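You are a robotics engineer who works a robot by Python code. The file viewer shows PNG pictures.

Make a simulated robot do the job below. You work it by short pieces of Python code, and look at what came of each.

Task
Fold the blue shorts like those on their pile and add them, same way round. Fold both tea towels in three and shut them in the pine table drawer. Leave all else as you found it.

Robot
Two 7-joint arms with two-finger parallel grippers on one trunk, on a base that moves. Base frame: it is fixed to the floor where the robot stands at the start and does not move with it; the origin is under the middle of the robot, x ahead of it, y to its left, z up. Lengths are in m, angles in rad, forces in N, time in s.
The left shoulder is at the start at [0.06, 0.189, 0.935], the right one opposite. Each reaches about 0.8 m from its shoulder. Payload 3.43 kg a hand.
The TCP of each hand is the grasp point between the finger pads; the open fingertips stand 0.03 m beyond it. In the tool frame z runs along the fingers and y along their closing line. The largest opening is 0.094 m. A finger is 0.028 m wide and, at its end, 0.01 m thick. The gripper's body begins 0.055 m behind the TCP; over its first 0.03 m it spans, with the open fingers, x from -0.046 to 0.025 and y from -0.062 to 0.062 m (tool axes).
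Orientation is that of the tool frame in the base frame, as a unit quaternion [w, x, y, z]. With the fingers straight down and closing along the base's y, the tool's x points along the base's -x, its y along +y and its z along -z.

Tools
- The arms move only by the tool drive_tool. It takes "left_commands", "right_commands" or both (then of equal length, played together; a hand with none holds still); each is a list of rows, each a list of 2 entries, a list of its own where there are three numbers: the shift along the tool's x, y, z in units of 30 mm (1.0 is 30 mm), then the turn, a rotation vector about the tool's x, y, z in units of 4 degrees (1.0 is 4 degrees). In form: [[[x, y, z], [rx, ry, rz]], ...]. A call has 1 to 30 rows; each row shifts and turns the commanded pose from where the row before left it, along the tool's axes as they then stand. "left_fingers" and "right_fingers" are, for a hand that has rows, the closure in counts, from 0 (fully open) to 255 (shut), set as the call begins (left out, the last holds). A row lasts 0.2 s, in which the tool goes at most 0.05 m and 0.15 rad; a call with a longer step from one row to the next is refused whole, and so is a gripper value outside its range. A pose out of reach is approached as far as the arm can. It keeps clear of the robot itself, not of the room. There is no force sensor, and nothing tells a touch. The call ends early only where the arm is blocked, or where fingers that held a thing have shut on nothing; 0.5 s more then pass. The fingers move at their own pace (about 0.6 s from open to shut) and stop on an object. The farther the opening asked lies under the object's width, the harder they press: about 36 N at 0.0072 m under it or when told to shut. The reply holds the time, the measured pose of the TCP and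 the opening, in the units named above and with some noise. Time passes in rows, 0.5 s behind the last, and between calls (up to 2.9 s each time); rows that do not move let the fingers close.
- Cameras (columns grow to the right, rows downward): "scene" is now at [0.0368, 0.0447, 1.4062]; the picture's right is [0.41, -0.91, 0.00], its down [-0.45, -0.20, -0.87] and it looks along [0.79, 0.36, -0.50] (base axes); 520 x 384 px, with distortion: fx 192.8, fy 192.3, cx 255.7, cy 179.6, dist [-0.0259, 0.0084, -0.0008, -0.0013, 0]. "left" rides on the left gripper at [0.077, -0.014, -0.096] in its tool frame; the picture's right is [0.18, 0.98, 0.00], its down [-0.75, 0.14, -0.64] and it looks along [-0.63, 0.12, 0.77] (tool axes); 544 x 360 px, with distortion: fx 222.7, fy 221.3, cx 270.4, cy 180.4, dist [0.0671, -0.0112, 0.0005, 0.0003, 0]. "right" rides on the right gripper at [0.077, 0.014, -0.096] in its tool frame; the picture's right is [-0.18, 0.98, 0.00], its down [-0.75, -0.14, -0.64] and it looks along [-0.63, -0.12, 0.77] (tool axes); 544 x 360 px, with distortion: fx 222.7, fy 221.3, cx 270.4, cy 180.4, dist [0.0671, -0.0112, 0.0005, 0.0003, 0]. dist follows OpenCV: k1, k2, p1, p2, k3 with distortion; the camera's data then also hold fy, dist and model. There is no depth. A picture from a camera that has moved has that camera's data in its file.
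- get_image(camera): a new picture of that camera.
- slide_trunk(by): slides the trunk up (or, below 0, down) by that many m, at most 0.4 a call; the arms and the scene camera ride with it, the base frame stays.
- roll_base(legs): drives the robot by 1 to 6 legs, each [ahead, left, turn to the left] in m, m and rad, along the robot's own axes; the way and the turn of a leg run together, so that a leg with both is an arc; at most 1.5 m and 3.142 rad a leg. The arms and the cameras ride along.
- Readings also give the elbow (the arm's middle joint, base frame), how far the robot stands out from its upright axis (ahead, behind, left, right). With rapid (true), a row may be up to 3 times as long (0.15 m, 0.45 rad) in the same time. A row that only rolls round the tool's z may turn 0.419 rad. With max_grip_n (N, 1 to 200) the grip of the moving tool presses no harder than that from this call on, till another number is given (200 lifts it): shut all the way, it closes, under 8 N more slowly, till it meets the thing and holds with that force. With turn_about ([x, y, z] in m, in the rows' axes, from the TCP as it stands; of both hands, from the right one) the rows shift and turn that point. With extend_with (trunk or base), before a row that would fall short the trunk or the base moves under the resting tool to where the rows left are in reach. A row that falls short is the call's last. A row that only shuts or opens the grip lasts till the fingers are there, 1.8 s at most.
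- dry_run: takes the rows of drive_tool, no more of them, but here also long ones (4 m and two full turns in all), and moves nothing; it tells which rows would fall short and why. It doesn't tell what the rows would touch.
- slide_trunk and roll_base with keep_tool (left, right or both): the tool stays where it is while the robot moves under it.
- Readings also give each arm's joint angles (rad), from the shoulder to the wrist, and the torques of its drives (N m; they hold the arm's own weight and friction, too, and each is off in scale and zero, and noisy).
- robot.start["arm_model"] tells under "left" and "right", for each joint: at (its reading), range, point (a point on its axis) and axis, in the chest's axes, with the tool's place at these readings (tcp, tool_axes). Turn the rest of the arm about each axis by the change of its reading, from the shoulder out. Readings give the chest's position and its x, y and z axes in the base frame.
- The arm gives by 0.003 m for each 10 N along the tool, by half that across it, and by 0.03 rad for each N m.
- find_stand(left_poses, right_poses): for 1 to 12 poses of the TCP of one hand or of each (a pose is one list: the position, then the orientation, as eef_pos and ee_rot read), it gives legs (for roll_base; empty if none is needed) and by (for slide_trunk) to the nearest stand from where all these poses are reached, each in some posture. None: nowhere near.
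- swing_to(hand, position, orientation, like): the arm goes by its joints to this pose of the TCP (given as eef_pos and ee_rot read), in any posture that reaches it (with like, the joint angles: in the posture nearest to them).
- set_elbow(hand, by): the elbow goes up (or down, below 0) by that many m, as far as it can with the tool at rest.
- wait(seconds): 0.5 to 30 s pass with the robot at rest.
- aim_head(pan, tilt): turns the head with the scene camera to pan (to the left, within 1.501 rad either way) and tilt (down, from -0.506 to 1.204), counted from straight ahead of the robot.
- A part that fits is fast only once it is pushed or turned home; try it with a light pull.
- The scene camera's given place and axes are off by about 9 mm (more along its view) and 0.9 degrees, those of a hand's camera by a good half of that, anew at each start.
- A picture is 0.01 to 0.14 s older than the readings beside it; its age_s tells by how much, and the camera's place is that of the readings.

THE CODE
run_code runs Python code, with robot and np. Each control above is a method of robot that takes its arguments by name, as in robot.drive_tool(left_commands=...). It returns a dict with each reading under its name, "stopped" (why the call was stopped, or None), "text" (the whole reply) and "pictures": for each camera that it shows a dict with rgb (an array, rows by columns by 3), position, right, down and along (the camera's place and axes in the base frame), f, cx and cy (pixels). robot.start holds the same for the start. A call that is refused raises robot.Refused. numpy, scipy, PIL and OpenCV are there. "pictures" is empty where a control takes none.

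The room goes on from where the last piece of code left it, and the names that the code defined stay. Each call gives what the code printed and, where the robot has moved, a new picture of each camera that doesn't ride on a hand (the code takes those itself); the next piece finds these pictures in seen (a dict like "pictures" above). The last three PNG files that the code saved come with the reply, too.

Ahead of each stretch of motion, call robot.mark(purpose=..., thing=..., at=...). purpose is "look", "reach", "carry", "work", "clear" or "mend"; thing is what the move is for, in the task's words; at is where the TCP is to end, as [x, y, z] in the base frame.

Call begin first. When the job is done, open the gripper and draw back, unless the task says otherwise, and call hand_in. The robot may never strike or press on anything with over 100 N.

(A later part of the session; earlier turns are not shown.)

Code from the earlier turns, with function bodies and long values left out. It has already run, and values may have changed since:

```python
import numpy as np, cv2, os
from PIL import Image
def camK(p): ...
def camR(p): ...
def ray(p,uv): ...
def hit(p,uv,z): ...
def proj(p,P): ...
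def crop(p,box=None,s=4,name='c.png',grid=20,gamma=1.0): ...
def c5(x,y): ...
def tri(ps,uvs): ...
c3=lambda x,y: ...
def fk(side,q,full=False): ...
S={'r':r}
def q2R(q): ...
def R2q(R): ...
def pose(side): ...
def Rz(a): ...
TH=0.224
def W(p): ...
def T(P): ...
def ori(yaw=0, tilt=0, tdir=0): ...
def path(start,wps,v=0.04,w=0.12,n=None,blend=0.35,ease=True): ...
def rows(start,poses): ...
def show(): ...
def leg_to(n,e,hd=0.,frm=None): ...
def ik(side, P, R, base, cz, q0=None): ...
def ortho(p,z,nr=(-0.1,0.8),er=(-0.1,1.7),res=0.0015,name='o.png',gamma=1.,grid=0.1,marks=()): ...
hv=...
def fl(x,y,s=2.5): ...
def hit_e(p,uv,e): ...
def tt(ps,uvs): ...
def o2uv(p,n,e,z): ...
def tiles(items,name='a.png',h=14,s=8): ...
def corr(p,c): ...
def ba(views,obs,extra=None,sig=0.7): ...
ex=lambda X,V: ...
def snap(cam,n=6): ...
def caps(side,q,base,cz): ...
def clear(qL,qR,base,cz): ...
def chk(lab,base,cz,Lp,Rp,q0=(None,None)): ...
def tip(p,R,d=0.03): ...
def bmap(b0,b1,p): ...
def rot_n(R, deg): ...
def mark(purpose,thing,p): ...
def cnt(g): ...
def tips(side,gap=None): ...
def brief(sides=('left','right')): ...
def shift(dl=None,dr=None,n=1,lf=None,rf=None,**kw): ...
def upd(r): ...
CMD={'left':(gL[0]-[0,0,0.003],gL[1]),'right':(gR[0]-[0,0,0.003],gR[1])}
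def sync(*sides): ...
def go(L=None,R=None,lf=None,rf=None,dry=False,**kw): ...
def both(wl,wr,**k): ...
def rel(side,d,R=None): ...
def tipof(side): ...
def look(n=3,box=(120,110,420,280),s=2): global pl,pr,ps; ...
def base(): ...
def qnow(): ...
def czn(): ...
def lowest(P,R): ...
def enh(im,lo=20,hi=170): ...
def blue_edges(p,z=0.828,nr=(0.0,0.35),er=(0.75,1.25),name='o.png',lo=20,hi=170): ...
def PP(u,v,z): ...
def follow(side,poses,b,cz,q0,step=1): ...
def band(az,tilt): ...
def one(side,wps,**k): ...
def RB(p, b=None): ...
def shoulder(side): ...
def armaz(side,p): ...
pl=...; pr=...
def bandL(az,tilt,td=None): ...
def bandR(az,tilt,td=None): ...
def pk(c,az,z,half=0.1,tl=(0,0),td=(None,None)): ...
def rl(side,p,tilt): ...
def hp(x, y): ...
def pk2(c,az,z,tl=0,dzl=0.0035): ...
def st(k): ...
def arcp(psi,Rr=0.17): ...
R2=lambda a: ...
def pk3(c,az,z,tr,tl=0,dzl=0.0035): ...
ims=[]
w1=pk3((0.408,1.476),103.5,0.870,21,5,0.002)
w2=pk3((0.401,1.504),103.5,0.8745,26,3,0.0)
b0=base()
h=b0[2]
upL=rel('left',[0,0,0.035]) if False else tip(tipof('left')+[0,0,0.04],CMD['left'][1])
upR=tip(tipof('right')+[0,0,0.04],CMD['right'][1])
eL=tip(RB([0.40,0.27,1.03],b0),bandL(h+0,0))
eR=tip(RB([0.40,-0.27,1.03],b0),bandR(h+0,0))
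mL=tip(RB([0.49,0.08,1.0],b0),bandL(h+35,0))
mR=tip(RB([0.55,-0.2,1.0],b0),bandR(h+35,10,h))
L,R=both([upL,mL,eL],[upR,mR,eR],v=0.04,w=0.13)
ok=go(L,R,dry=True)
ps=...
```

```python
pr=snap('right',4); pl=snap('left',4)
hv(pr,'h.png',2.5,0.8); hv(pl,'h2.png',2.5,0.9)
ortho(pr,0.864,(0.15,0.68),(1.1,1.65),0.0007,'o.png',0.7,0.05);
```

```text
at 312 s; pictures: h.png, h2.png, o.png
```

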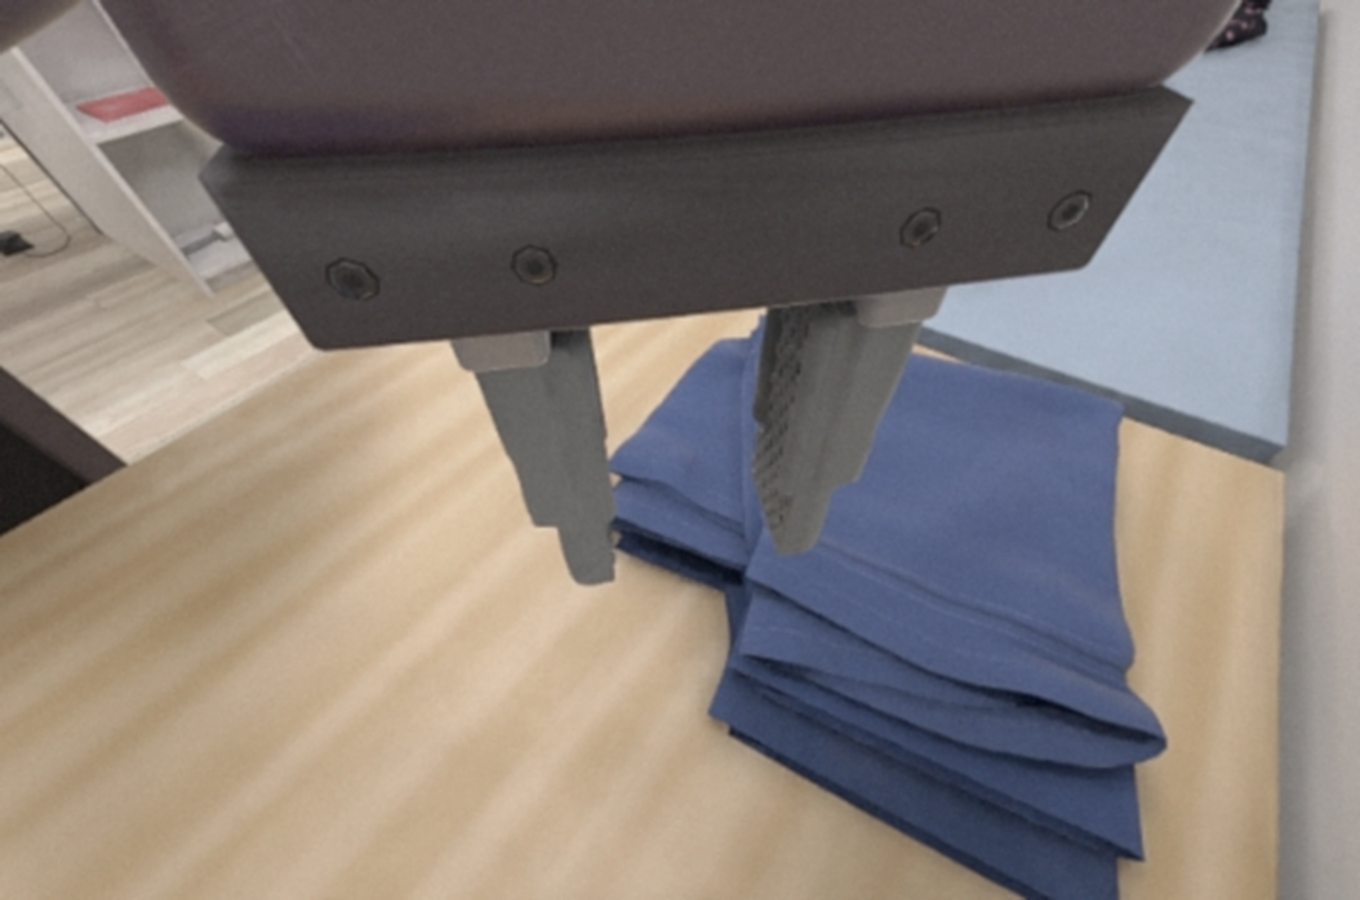

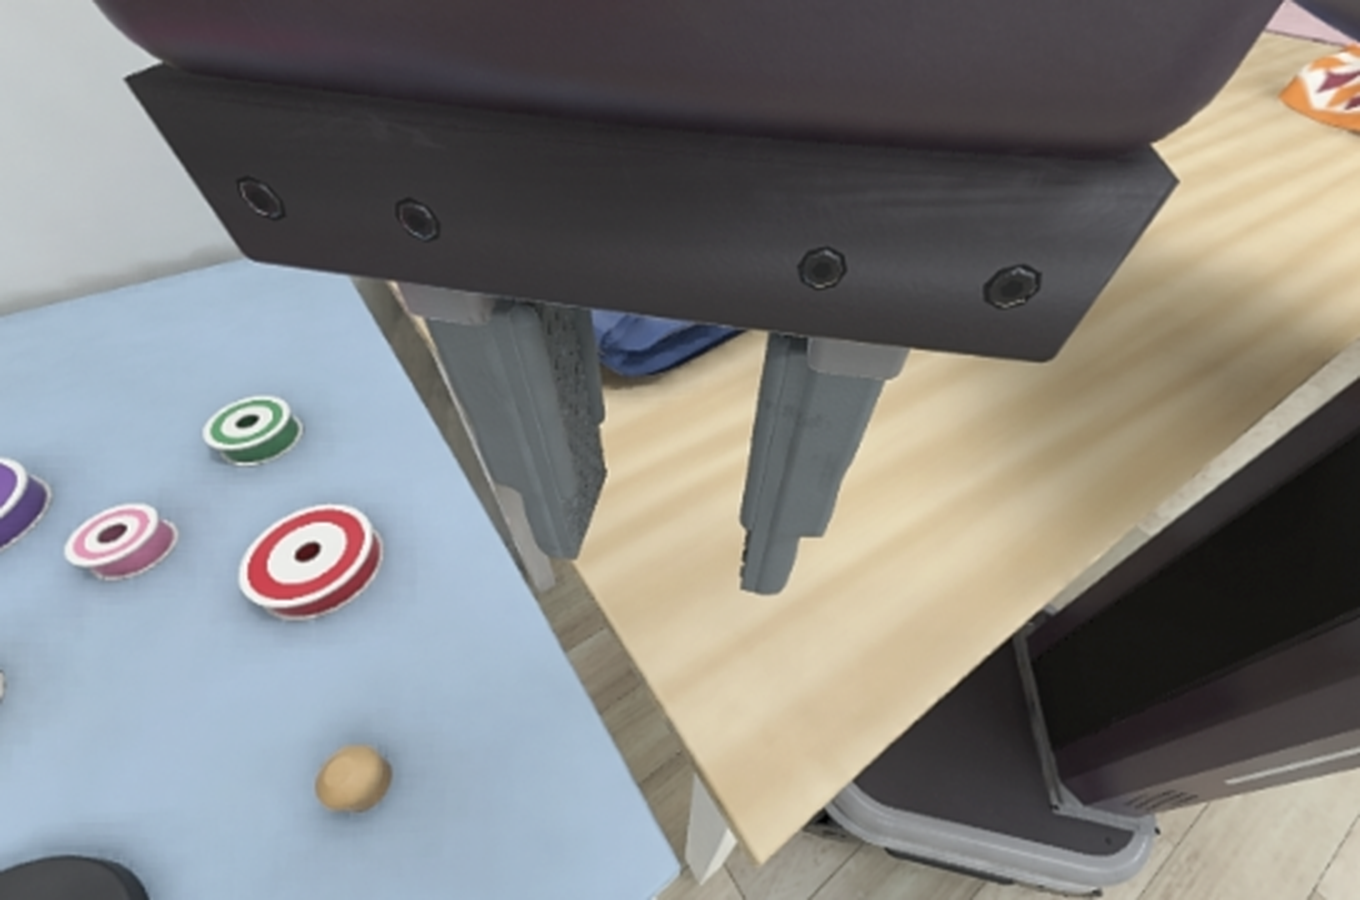

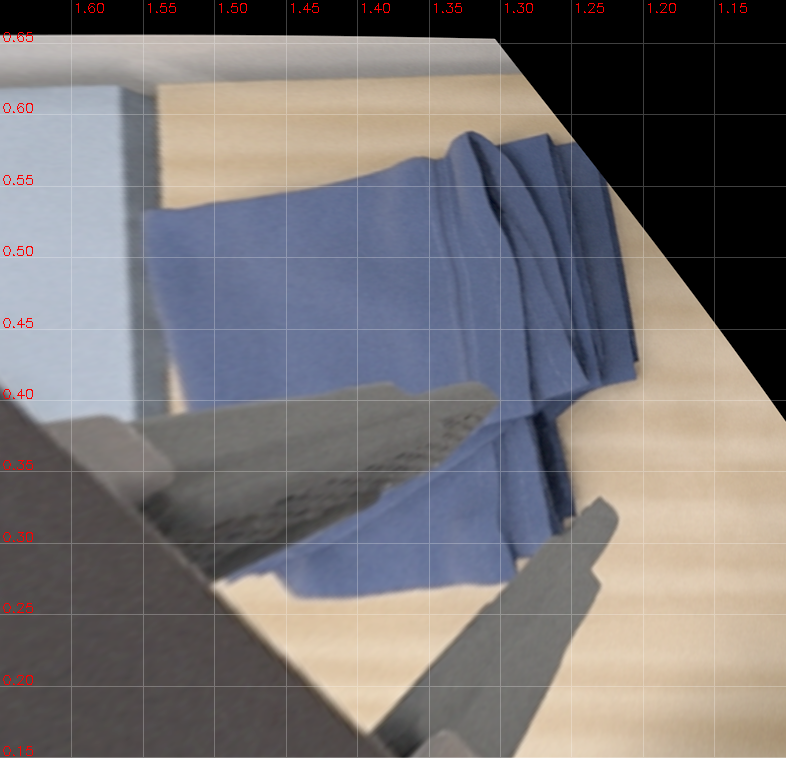

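```python
ortho(ps,0.83,(-0.6,0.75),(1.4,3.3),0.0015,'o.png',0.9,0.1)
crop(ps,(0,40,260,300),5,'a.png',gamma=0.8)
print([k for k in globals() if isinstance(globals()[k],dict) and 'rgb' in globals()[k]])
```

```text
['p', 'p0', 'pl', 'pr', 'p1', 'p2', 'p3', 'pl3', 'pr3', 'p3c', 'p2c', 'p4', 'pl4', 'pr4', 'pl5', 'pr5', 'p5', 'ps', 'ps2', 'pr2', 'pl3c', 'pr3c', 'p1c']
at 312 s; pictures: o.png, a.png
```

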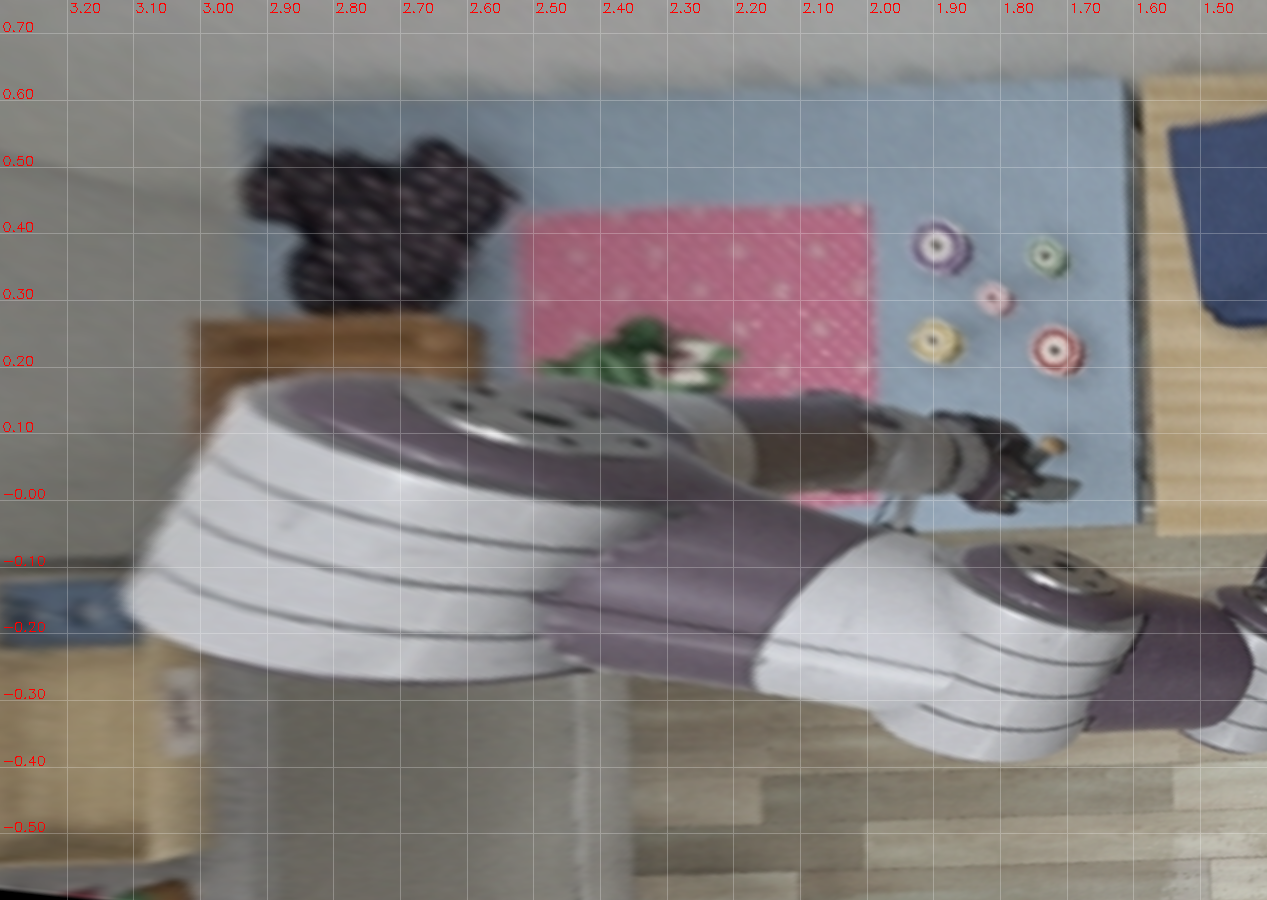

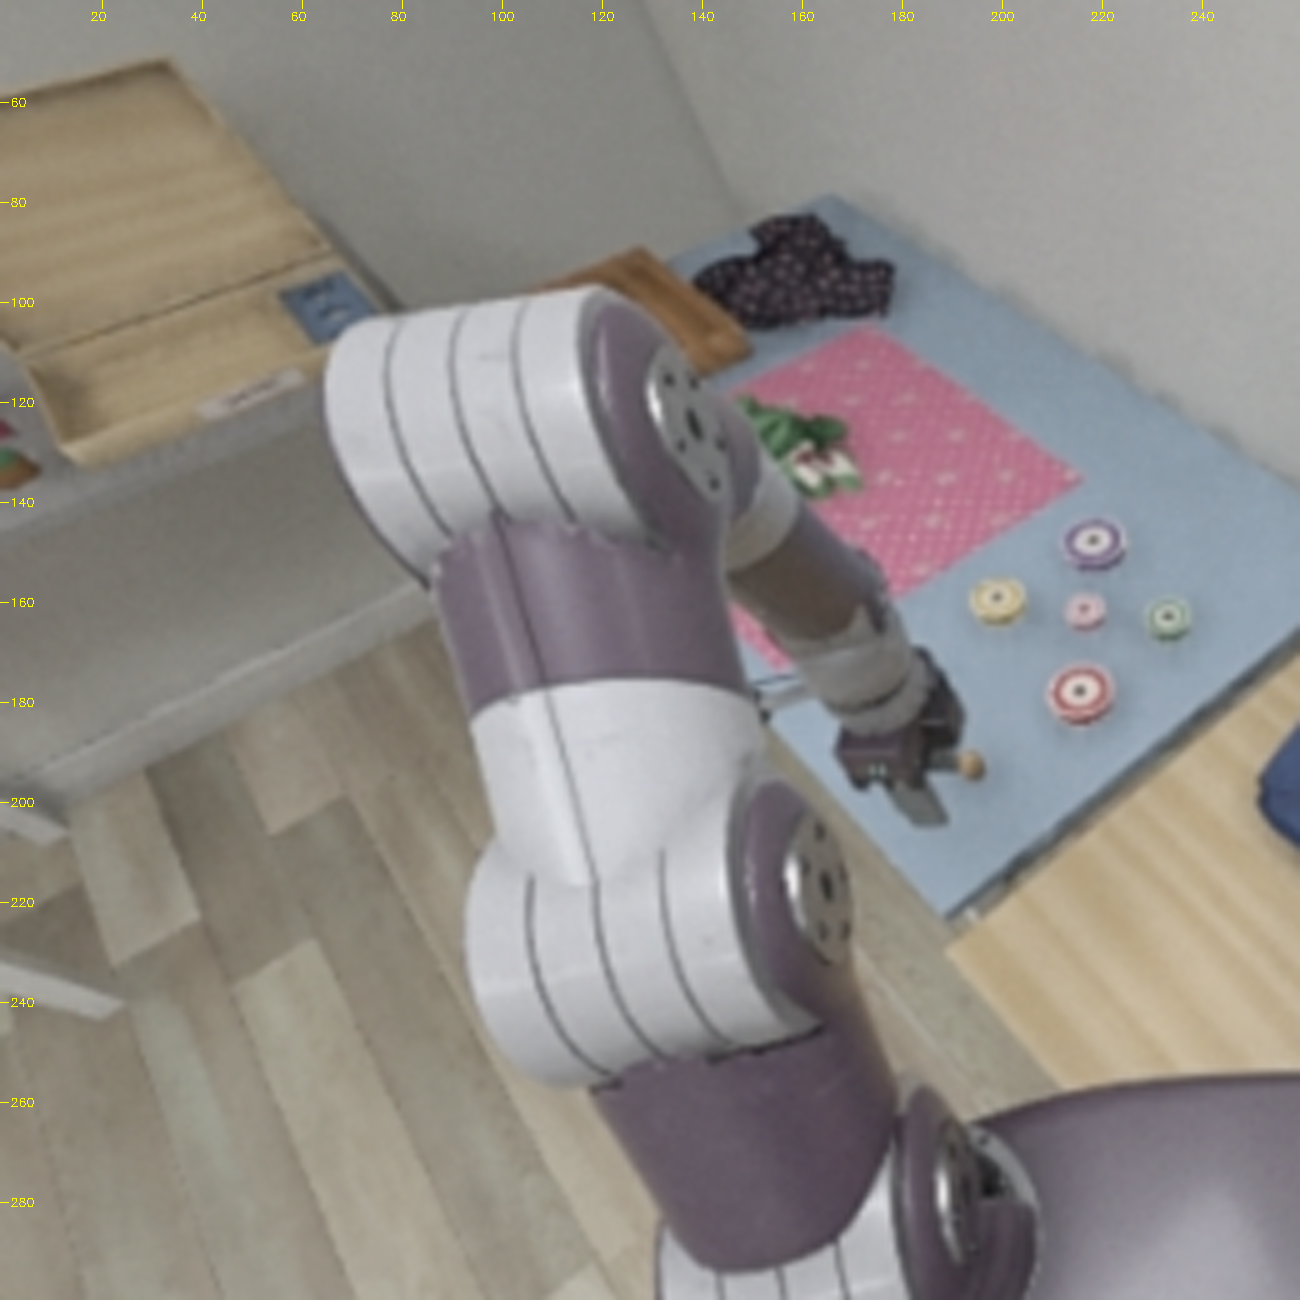

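```python
for nm,uv in (('board foot',(23,240)),('board foot2',(12,206)),('cabinet bottom',(14,201)),('cabinet bottom2',(85,162))):
    print(nm,T(hit(ps,uv,0.0)[0]).round(2))
for k in ('p0','p1','p2','p3','p4','p5','ps2'):
    p=globals()[k]; print(k,T(np.array(p['position'])).round(2),np.round(np.array(p['along'])@Rz(TH),2))
Image.fromarray(np.vstack([np.hstack([globals()[k]['rgb'] for k in ('p0','p1','p2')]),np.hstack([globals()[k]['rgb'] for k in ('p3','p4','p5')])])).save('a.png')
```

```text
board foot [-1.18  2.97 -0.  ]
board foot2 [-1.2   3.47  0.  ]
cabinet bottom [-1.17  3.53  0.  ]
cabinet bottom2 [-0.47  3.59  0.  ]
p0 [-0.85 -0.14  1.41] [ 0.85  0.17 -0.5 ]
p1 [-0.9  -0.08  1.61] [ 0.45  0.66 -0.6 ]
p2 [-0.36  0.99  1.58] [ 0.58 -0.   -0.81]
p3 [-0.36  0.99  1.58] [ 0.58 -0.   -0.81]
p4 [-0.19  0.65  1.6 ] [ 0.58 -0.   -0.81]
p5 [-0.19  0.65  1.61] [ 0.58 -0.   -0.81]
ps2 [-0.16  1.13  1.61] [ 0.54 -0.21 -0.81]
at 312 s; pictures: a.png
```

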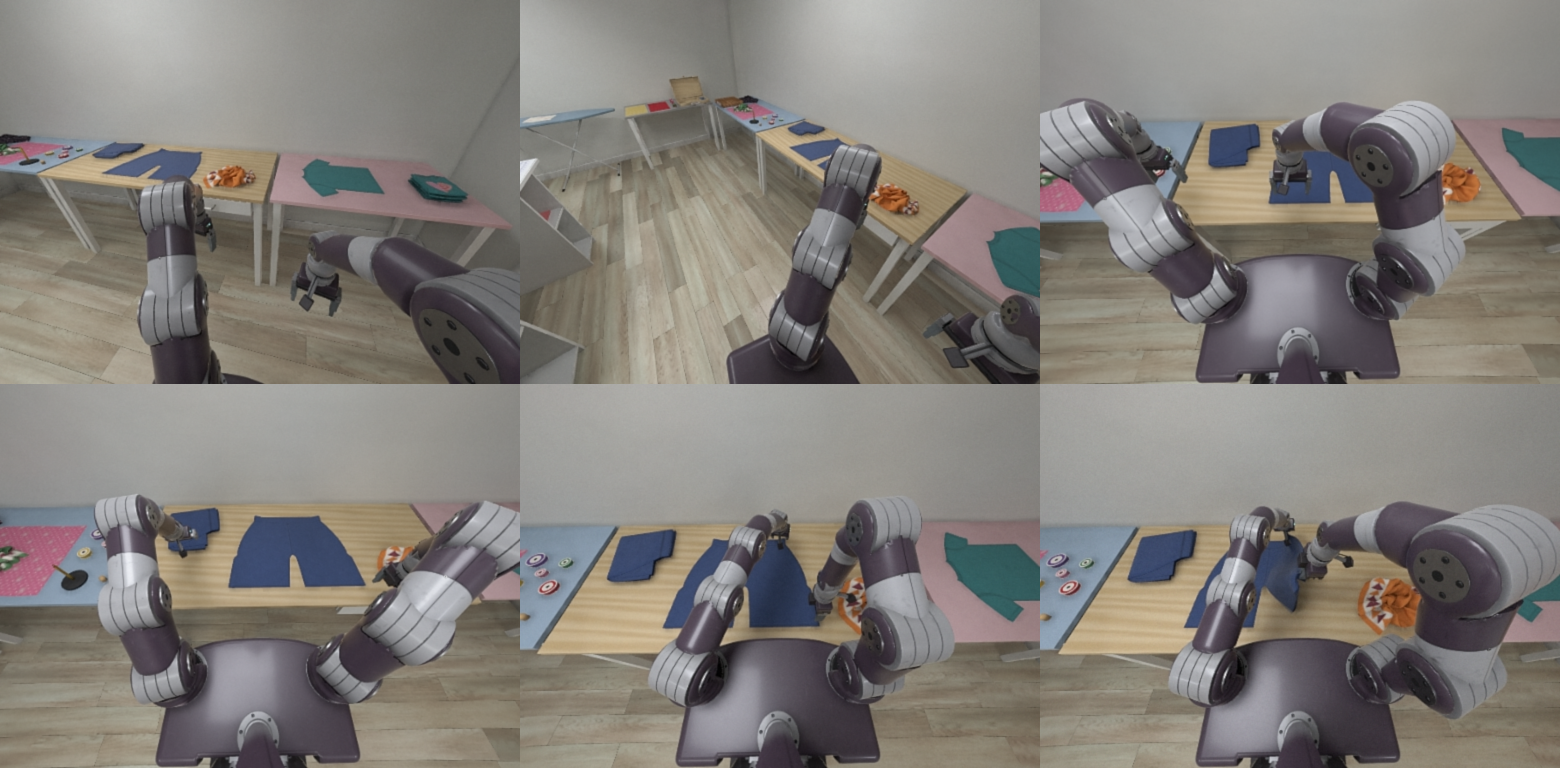

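```python
def drive(stands,**k):
    legs=[]; frm=S['r']['robot x, y, heading']
    for s in stands:
        legs.append(leg_to(s[0],s[1],np.radians(s[2]),frm)); G=W([s[0],s[1],0]); frm=[G[0],G[1],TH+np.radians(s[2])]
    r=upd(robot.roll_base(legs=legs,**k)); sync(); print(np.round(legs,2).tolist(),np.round(base(),3)); return r
mark('reach','tea towel',W([0.02,2.55,1.06]))
drive([(-0.29,1.09,38),(-0.47,1.5,0),(-0.38,2.30,0)])
ps=snap('scene',8); crop(ps,(190,150,330,260),9,'a.png',gamma=0.9)
pl=snap('left',4); pr=snap('right',4)
g=lambda p:(255*(p['rgb'][::-1,::-1]/255.)**0.9).astype(np.uint8)
Image.fromarray(np.vstack([g(pl),g(pr)])).resize((1088,1440),Image.LANCZOS).save('h.png')
```

```text
[[-0.17, 0.14, -0.14], [-0.04, 0.45, -0.66], [0.09, 0.8, 0.0]] [-0.392  2.304  1.318]
at 320 s; pictures: scene, a.png, h.png
```

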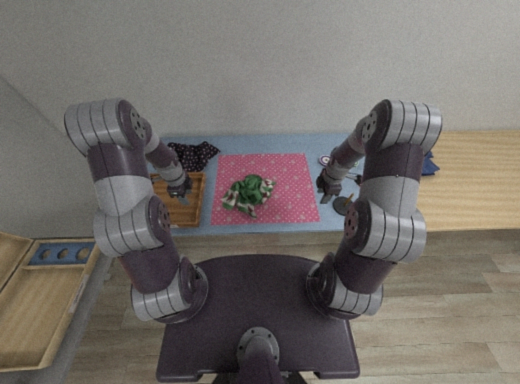

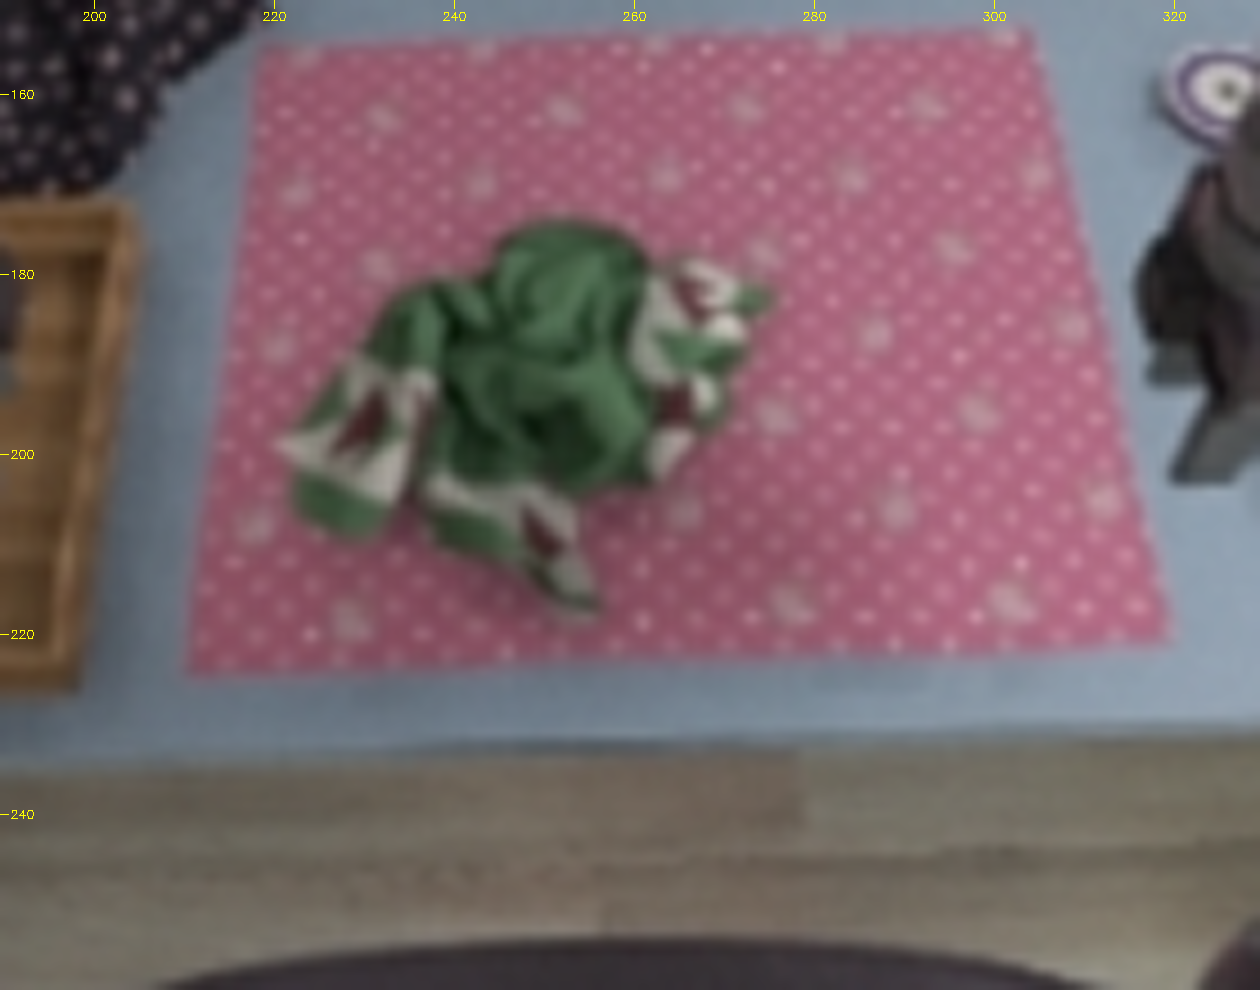

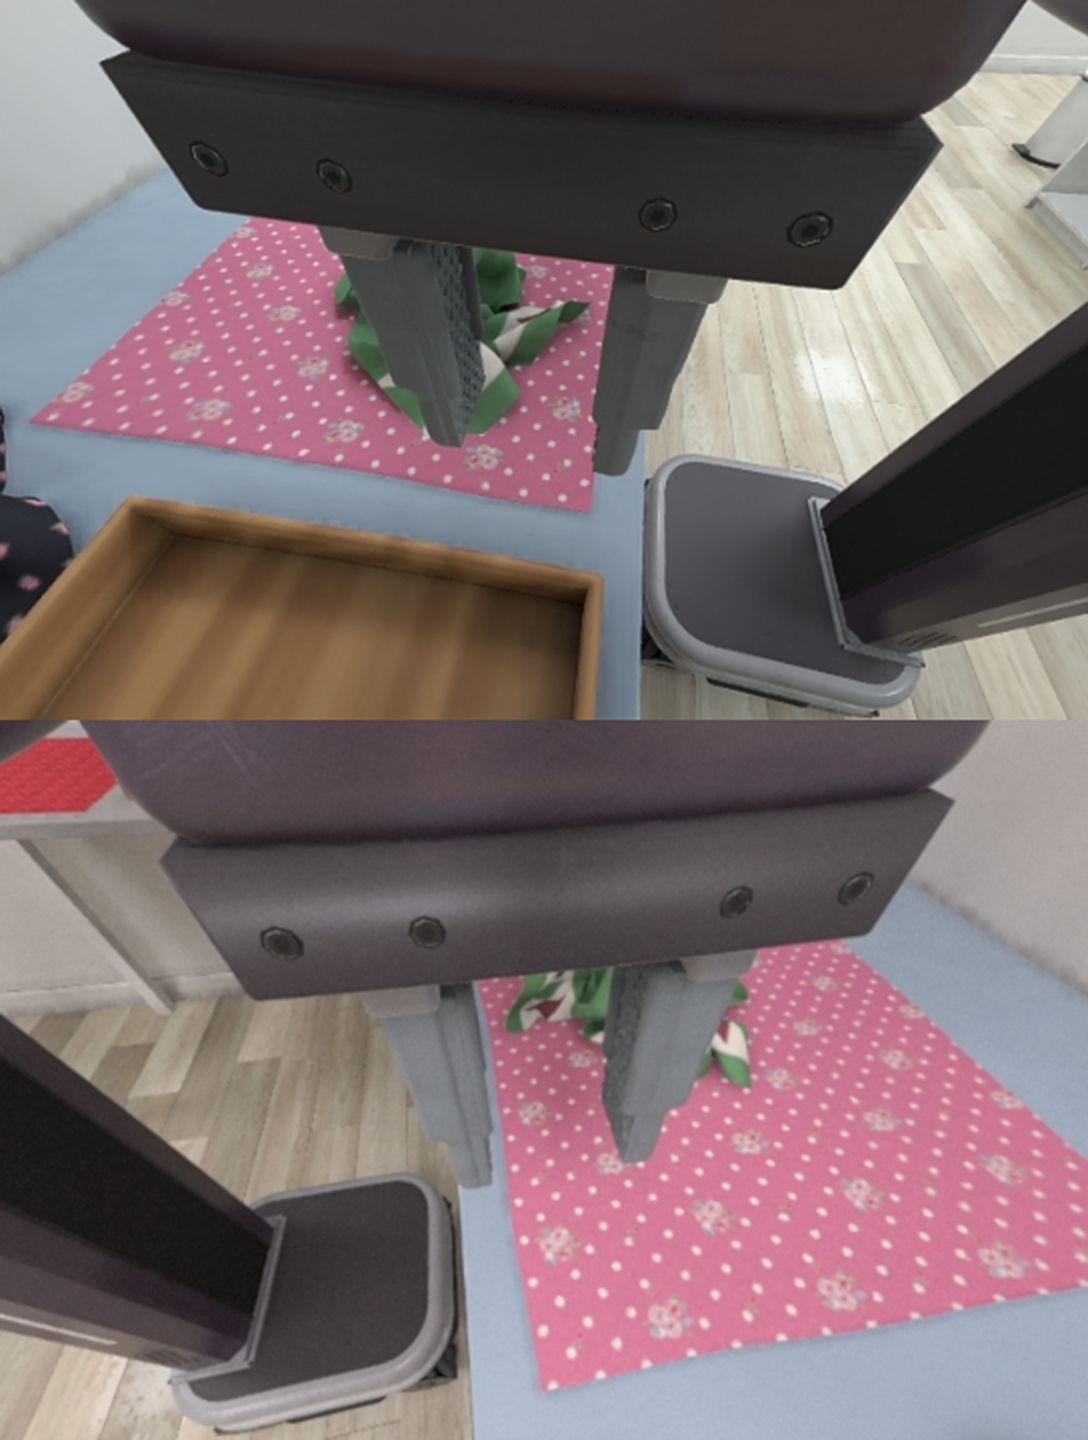

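```python
def sc(x,y,box=(190,150),s=9): return [box[0]+x/s-0.5,box[1]+y/s-0.5]
print('pink NL',tt([ps,pl],[sc(186,678),hp(590,511)[1]]))
print('pink FL',tt([ps,pl],[sc(255,45),hp(30,421)[1]]))
print('pink NR',tt([ps,pr],[sc(1176,642),hp(543,1390)[1]]))
print('cornerA',tt([ps,pl,pr],[sc(600,606),hp(588,302)[1],hp(507,1030)[1]]))
print('cornerA LR',tt([pl,pr],[hp(588,302)[1],hp(507,1030)[1]]))
print('cornerC',tt([ps,pr],[sc(775,297),hp(750,1087)[1]]))
ortho(ps,0.84,(-0.05,0.5),(1.95,2.65),0.0007,'o.png',0.9,0.05);
crop(pl,(230,120,400,250),7,'b.png',gamma=0.9)
```

```text
pink NL (array([-0.0254,  2.5244,  0.8346]), array([0.38, 1.25]))
pink FL (array([0.4134, 2.5399, 0.8456]), array([0.39, 2.36]))
pink NR (array([0.0029, 1.9972, 0.821 ]), array([0.43, 1.94]))
cornerA (array([0.0118, 2.3037, 0.8377]), array([0.89, 1.48, 1.61]))
cornerA LR (array([0.011 , 2.2997, 0.8369]), array([0.58, 0.6 ]))
cornerC (array([0.2307, 2.2013, 0.8223]), array([0.45, 1.44]))
at 320 s; pictures: o.png, b.png
```

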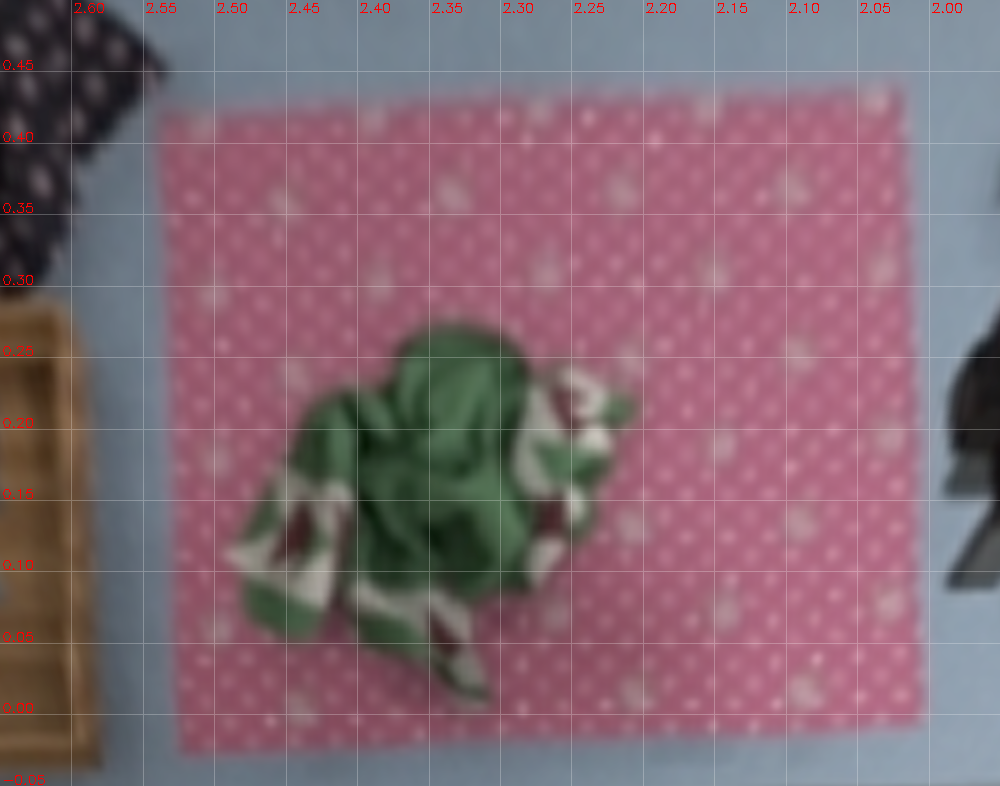

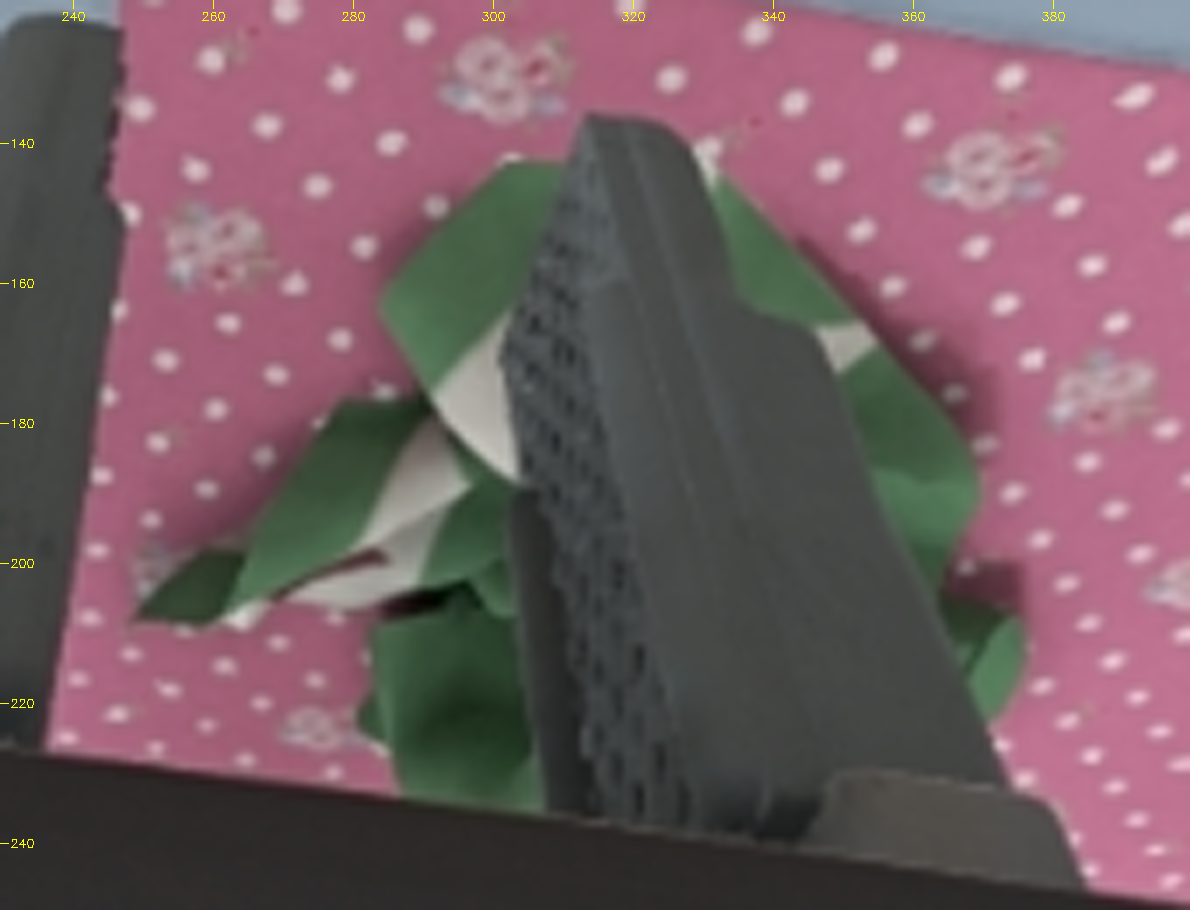

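```python
def hh(n=3):
    global pl,pr
    pl=snap('left',n); pr=snap('right',n)
    g=lambda p:(255*(p['rgb'][::-1,::-1]/255.)**0.85).astype(np.uint8)
    Image.fromarray(np.vstack([g(pl),g(pr)])).resize((1088,1440),Image.LANCZOS).save('h.png')
eL=tip([0.095,2.49,0.925],bandL(0,0)); eR=tip([0.035,2.275,0.925],bandR(0,0))
L,R=both([eL],[eR],v=0.04)
assert go(L,R,dry=True)
mark('reach','tea towel',eR[0])
go(L,R,lf=cnt(0.08),rf=cnt(0.08)); brief(); hh()
```

```text
left tcp [0.095  2.4911 0.9546] lowest tip z 0.9245 gap 0.0796 tq [0.92, -15.82, -7.03, -2.68, 0.07, -0.23, 0.24]
right tcp [0.035  2.2758 0.9551] lowest tip z 0.9250 gap 0.08 tq [-0.06, -15.71, -8.35, -2.58, 0.07, -0.1, -0.08]
at 323 s; pictures: scene, h.png
```

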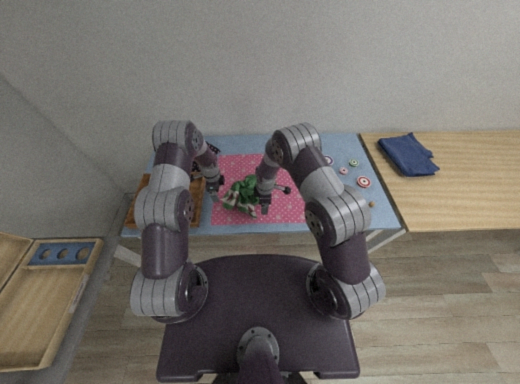

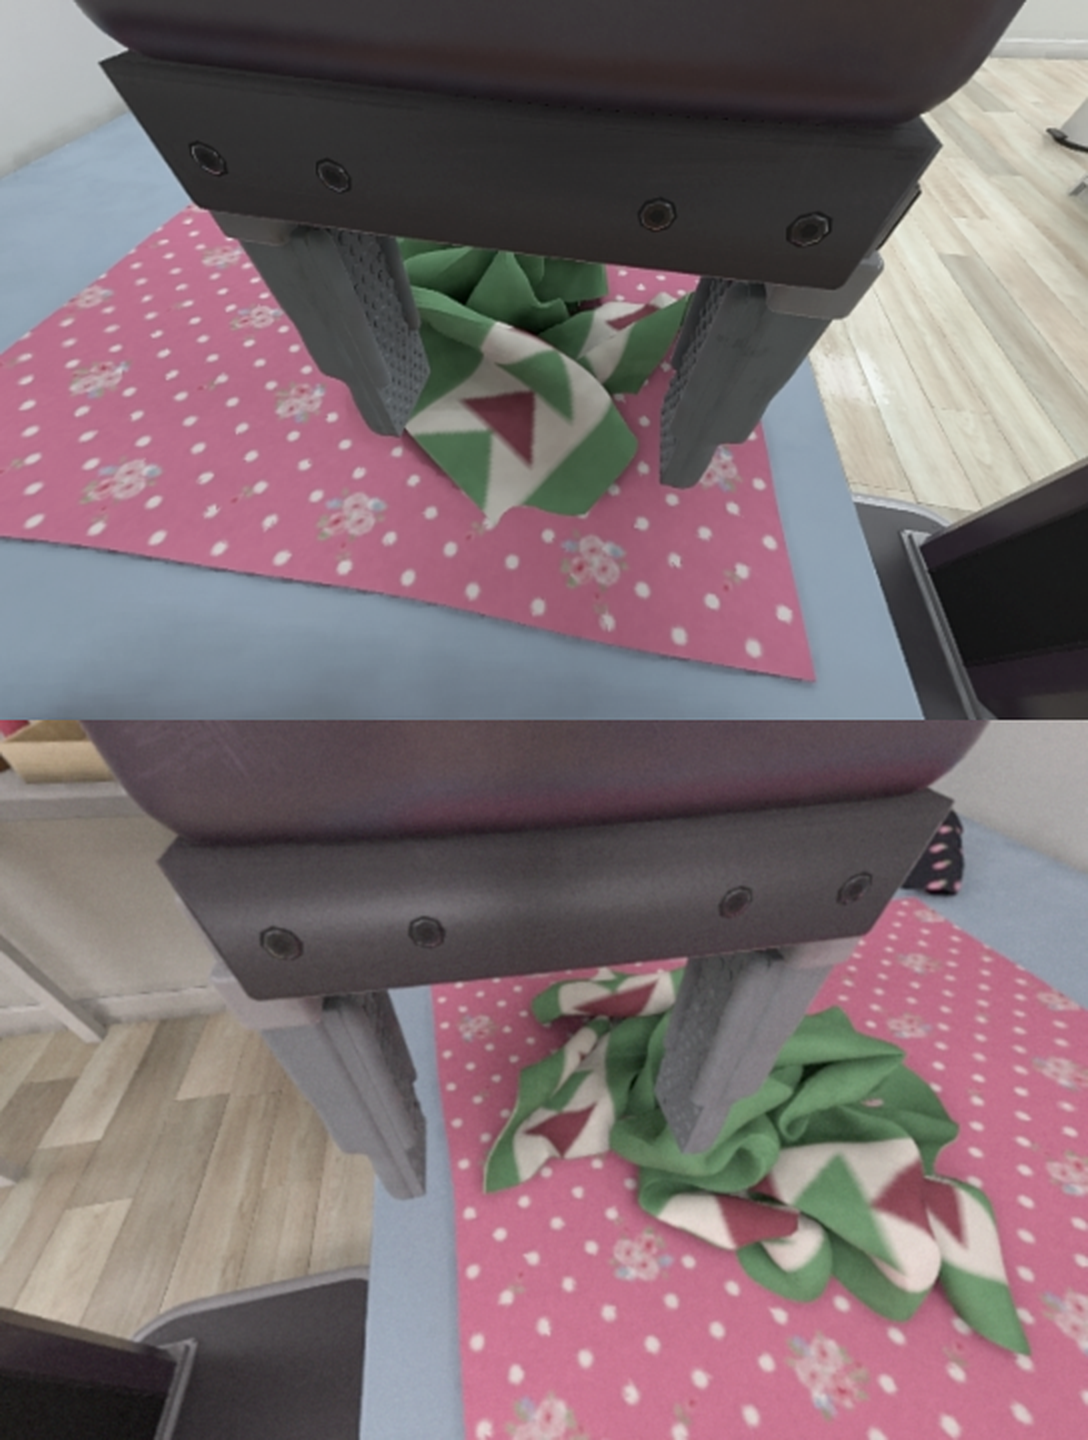

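```python
def movecam(p,pose_now,pose_then):
    A=pose_then[1]@pose_now[1].T; q=dict(p)
    q['position']=pose_then[0]+A@(np.array(p['position'])-pose_now[0])
    for k in ('right','down','along'): q[k]=A@np.array(p[k])
    return q
b0=base()
plp=movecam(pl,pose('left'),tip(RB([0.40,0.2715,1.0305],b0),bandL(b0[2],0))); prp=movecam(pr,pose('right'),tip(RB([0.399,-0.2695,1.0296],b0),bandR(b0[2],0)))
U=lambda x,y:hp(x,y)[1]
print('pink NL (L)',tt([plp,pl],[U(590,511),U(815,681)]))
print('flower (L)',tt([plp,pl],[U(482,458),U(591,561)]))
print('flower2 (L)',tt([plp,pl],[U(343,431),U(352,514)]))
print('flower (R)',tt([prp,pr],[U(582,1058),U(641,1253)]))
print('C (R)',tt([prp,pr],[U(750,1087),U(1028,1353)]))
print('A (R)',tt([prp,pr,plp],[U(507,1030),U(485,1191),U(588,302)]))
print('B dome apex',tt([plp,pl,pr],[U(520,396),U(637,440),U(533,1005)]))
print('B tuck end',tt([plp,pl],[U(484,433),U(585,515)]))
for nm,xy,z in (('B white tip',(490,527),0.835),('B side',(410,430),0.835),('B hem mid',(608,402),0.86),('A hem ridge',(520,1070),0.85),('A hem2',(515,1110),0.85),('A side',(550,1160),0.84),('A side2',(610,1152),0.83),('A hem low',(640,390),0.83),('A hem low2',(608,395),0.83)):
    p,uv=hp(*xy); print(nm,T(hit(p,uv,z)[0]).round(3))
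ims=[]
for p,z in ((pl,0.842),(pr,0.838)):
    ortho(p,z,(-0.05,0.3),(2.18,2.56),0.0005,'o.png',0.85,0.05); ims.append(np.array(Image.open('o.png')))
Image.fromarray(np.hstack(ims)).save('o.png')
```

```text
pink NL (L) (array([-0.0241,  2.5209,  0.8252]), array([0.23, 0.44]))
flower (L) (array([0.0679, 2.4952, 0.8252]), array([0.08, 0.14]))
flower2 (L) (array([0.186 , 2.4964, 0.83  ]), array([0.35, 0.61]))
flower (R) (array([0.0855, 2.2691, 0.8165]), array([0.5, 1. ]))
C (R) (array([0.2349, 2.204 , 0.8201]), array([0.78, 1.84]))
A (R) (array([0.0109, 2.3033, 0.8375]), array([1.55, 2.56, 0.59]))
B dome apex (array([0.0521, 2.4384, 0.843 ]), array([1.9 , 1.58, 1.97]))
B tuck end (array([0.073 , 2.4741, 0.827 ]), array([0.41, 0.69]))
B white tip [0.117 2.492 0.835]
B side [0.174 2.449 0.835]
B hem mid [0.07  2.427 0.86 ]
A hem ridge [0.037 2.374 0.85 ]
A hem2 [0.031 2.345 0.85 ]
A side [0.045 2.317 0.84 ]
A side2 [0.081 2.322 0.83 ]
A hem low [0.05  2.393 0.83 ]
A hem low2 [0.069 2.4   0.83 ]
at 323 s; pictures: o.png
```

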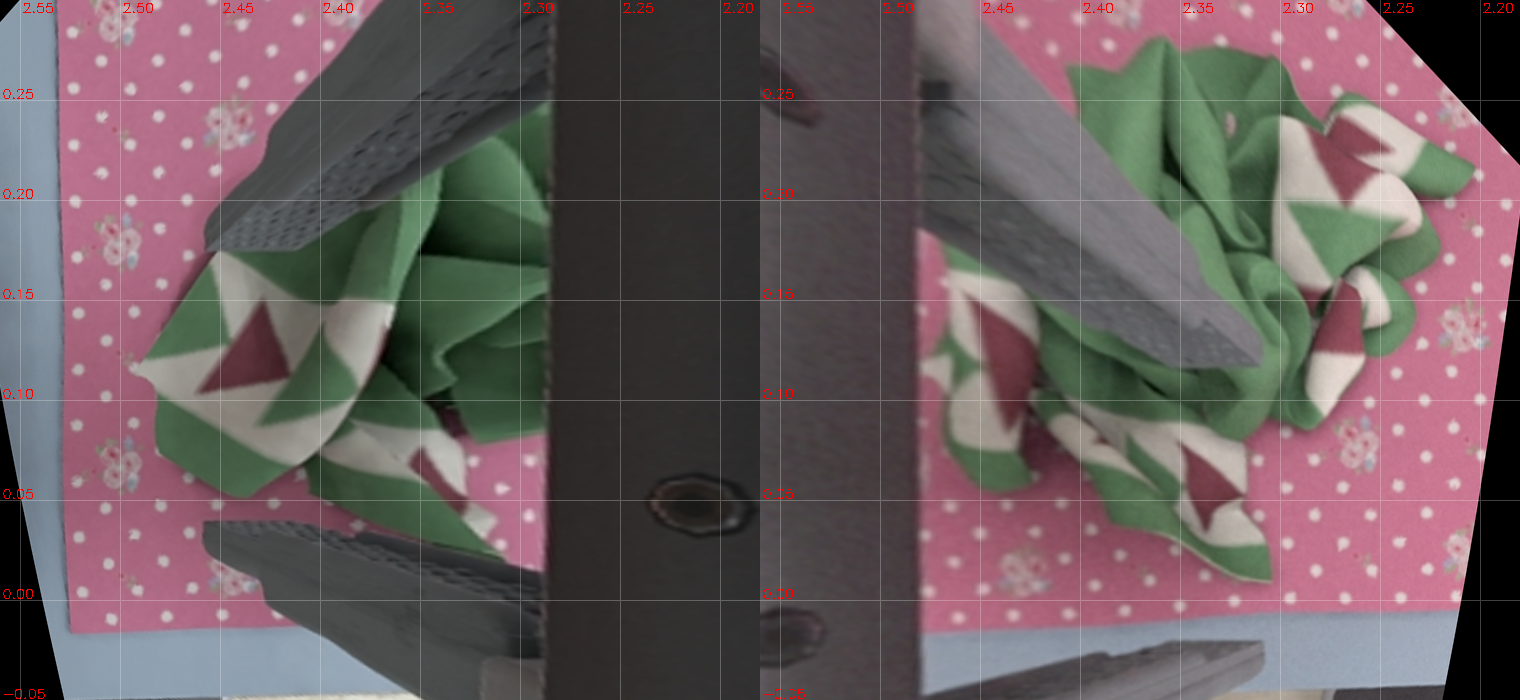

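```python
gL=np.array([0.080,2.463]); gR=np.array([0.029,2.328]); RLg=bandL(-28,0); RRg=bandR(-26,0)
L,R=both([tip(np.r_[gL,0.875],RLg),tip(np.r_[gL,0.842],RLg)],[tip(np.r_[gR,0.872],RRg),tip(np.r_[gR,0.838],RRg)],v=0.025,w=0.12)
for d in (0.006,0.010,0.013):
    L.append(tip(np.r_[gL,0.842-d],RLg)); R.append(tip(np.r_[gR,0.838-d],RRg))
assert go(L,R,dry=True)
mark('reach','tea towel',R[-1][0])
go(L,R,lf=cnt(0.048),rf=cnt(0.048),max_grip_n=32); brief(); hh()
```

```text
left tcp [0.0802 2.4643 0.8589] lowest tip z 0.8289 gap 0.0476 tq [1.17, -15.94, -6.25, -1.97, 0.09, -0.21, 0.24]
right tcp [0.0293 2.3285 0.8544] lowest tip z 0.8243 gap 0.048 tq [0.16, -17.2, -7.88, -2.46, 0.06, -0.11, -0.11]
at 325 s; pictures: scene, h.png
```

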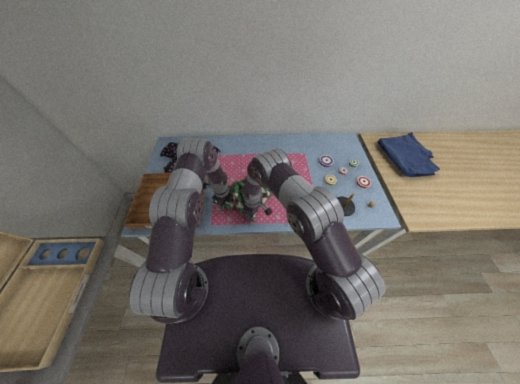

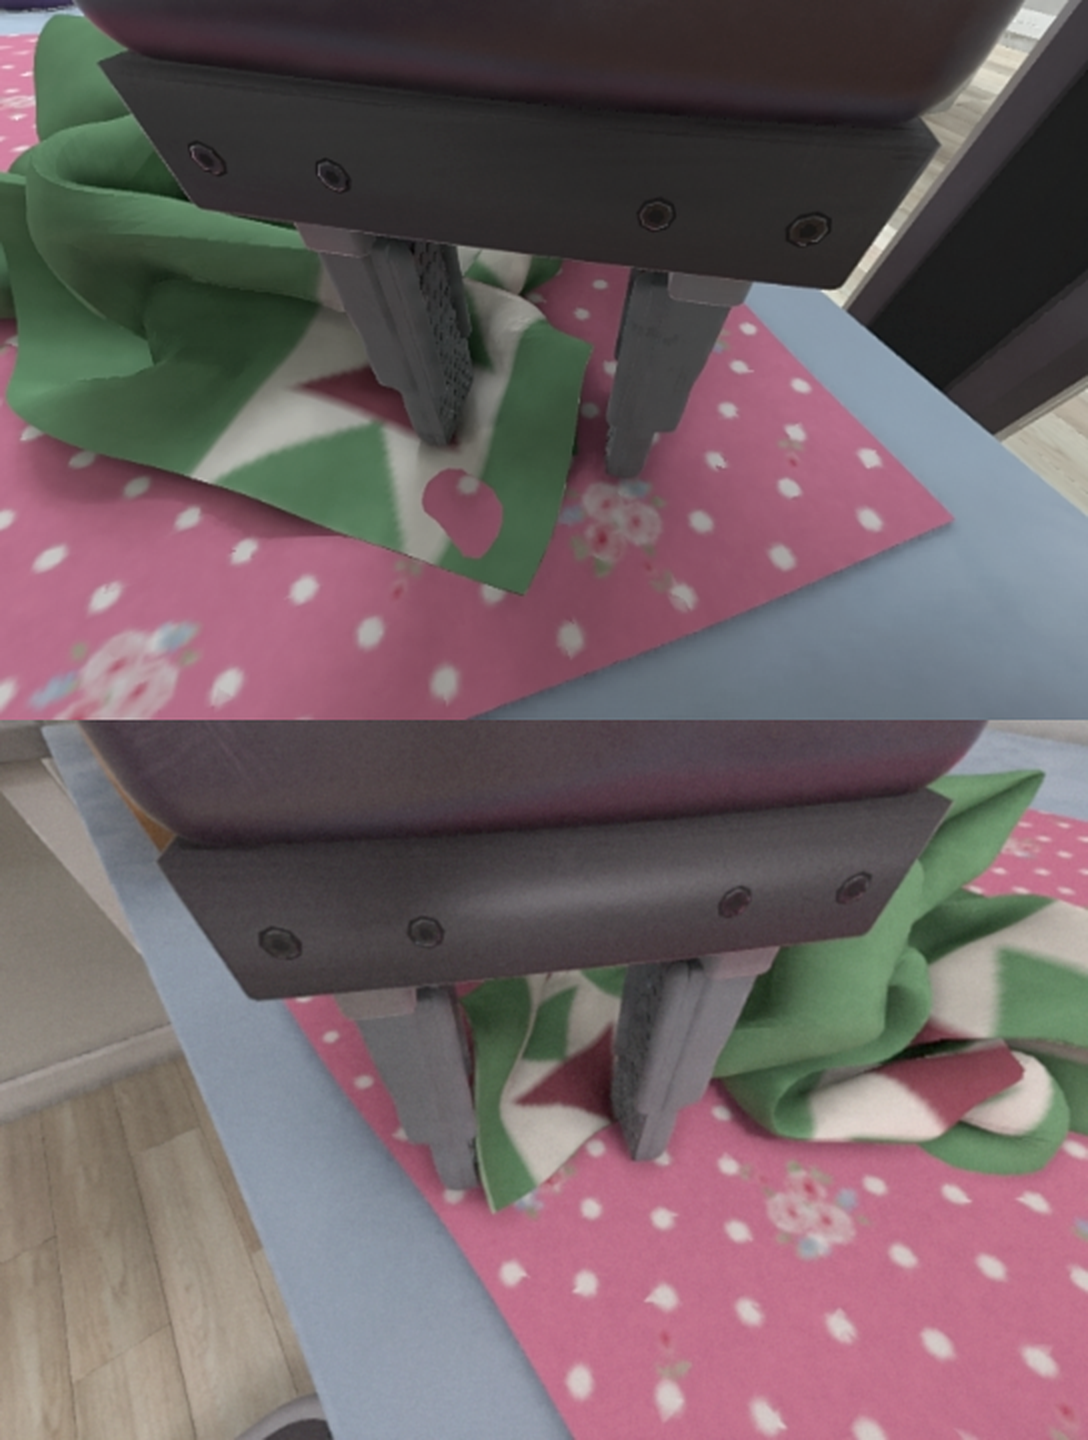

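```python
gL=np.array([0.085,2.471])
L=[tip(np.r_[gL-[0.002,0.004],0.830],RLg),tip(np.r_[gL,0.829],RLg),tip(np.r_[gL,0.826],RLg),tip(np.r_[gL,0.8235],RLg),tip(np.r_[gL,0.8225],RLg)]
R=[tip(np.r_[gR+[0.0,0.001],0.8235],RRg)]*2+[tip(np.r_[gR+[0.0,0.001],0.8225],RRg)]*3
go(L,R); brief()
go([CMD['left']]*4,[CMD['right']]*4,lf=255,rf=255,max_grip_n=7.8); brief()
go([CMD['left']]*2,[CMD['right']]*2,lf=255,rf=255,max_grip_n=32); brief(); hh()
```

```text
left off aim by [0.0008 0.0008 0.0047]
left tcp [0.0858 2.4718 0.8572] lowest tip z 0.8270 gap 0.0472 tq [1.36, -10.62, -3.89, -1.75, 0.05, -0.62, 0.32]
right tcp [0.028  2.3289 0.8526] lowest tip z 0.8225 gap 0.048 tq [0.16, -15.85, -8.14, -2.67, 0.04, 0.07, -0.1]
left off aim by [0.0026 0.0005 0.0052]
left tcp [0.0876 2.4715 0.8577] lowest tip z 0.8276 gap 0.023 tq [0.62, -9.87, -2.21, -0.25, -0.02, 0.22, 0.27]
right tcp [0.0286 2.3291 0.8525] lowest tip z 0.8225 gap 0.0064 tq [-0.06, -16.2, -7.86, -2.63, 0.07, -0.16, -0.04]
left off aim by [0.0024 0.0003 0.006 ]
left tcp [0.0874 2.4713 0.8585] lowest tip z 0.8284 gap 0.0058 tq [1.11, -9.22, -2.09, -0.04, 0.0, 0.13, 0.31]
right tcp [0.0282 2.3293 0.8525] lowest tip z 0.8225 gap 0.006 tq [-0.28, -15.55, -7.44, -2.51, 0.08, 0.08, -0.07]
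at 331 s; pictures: scene, h.png
```

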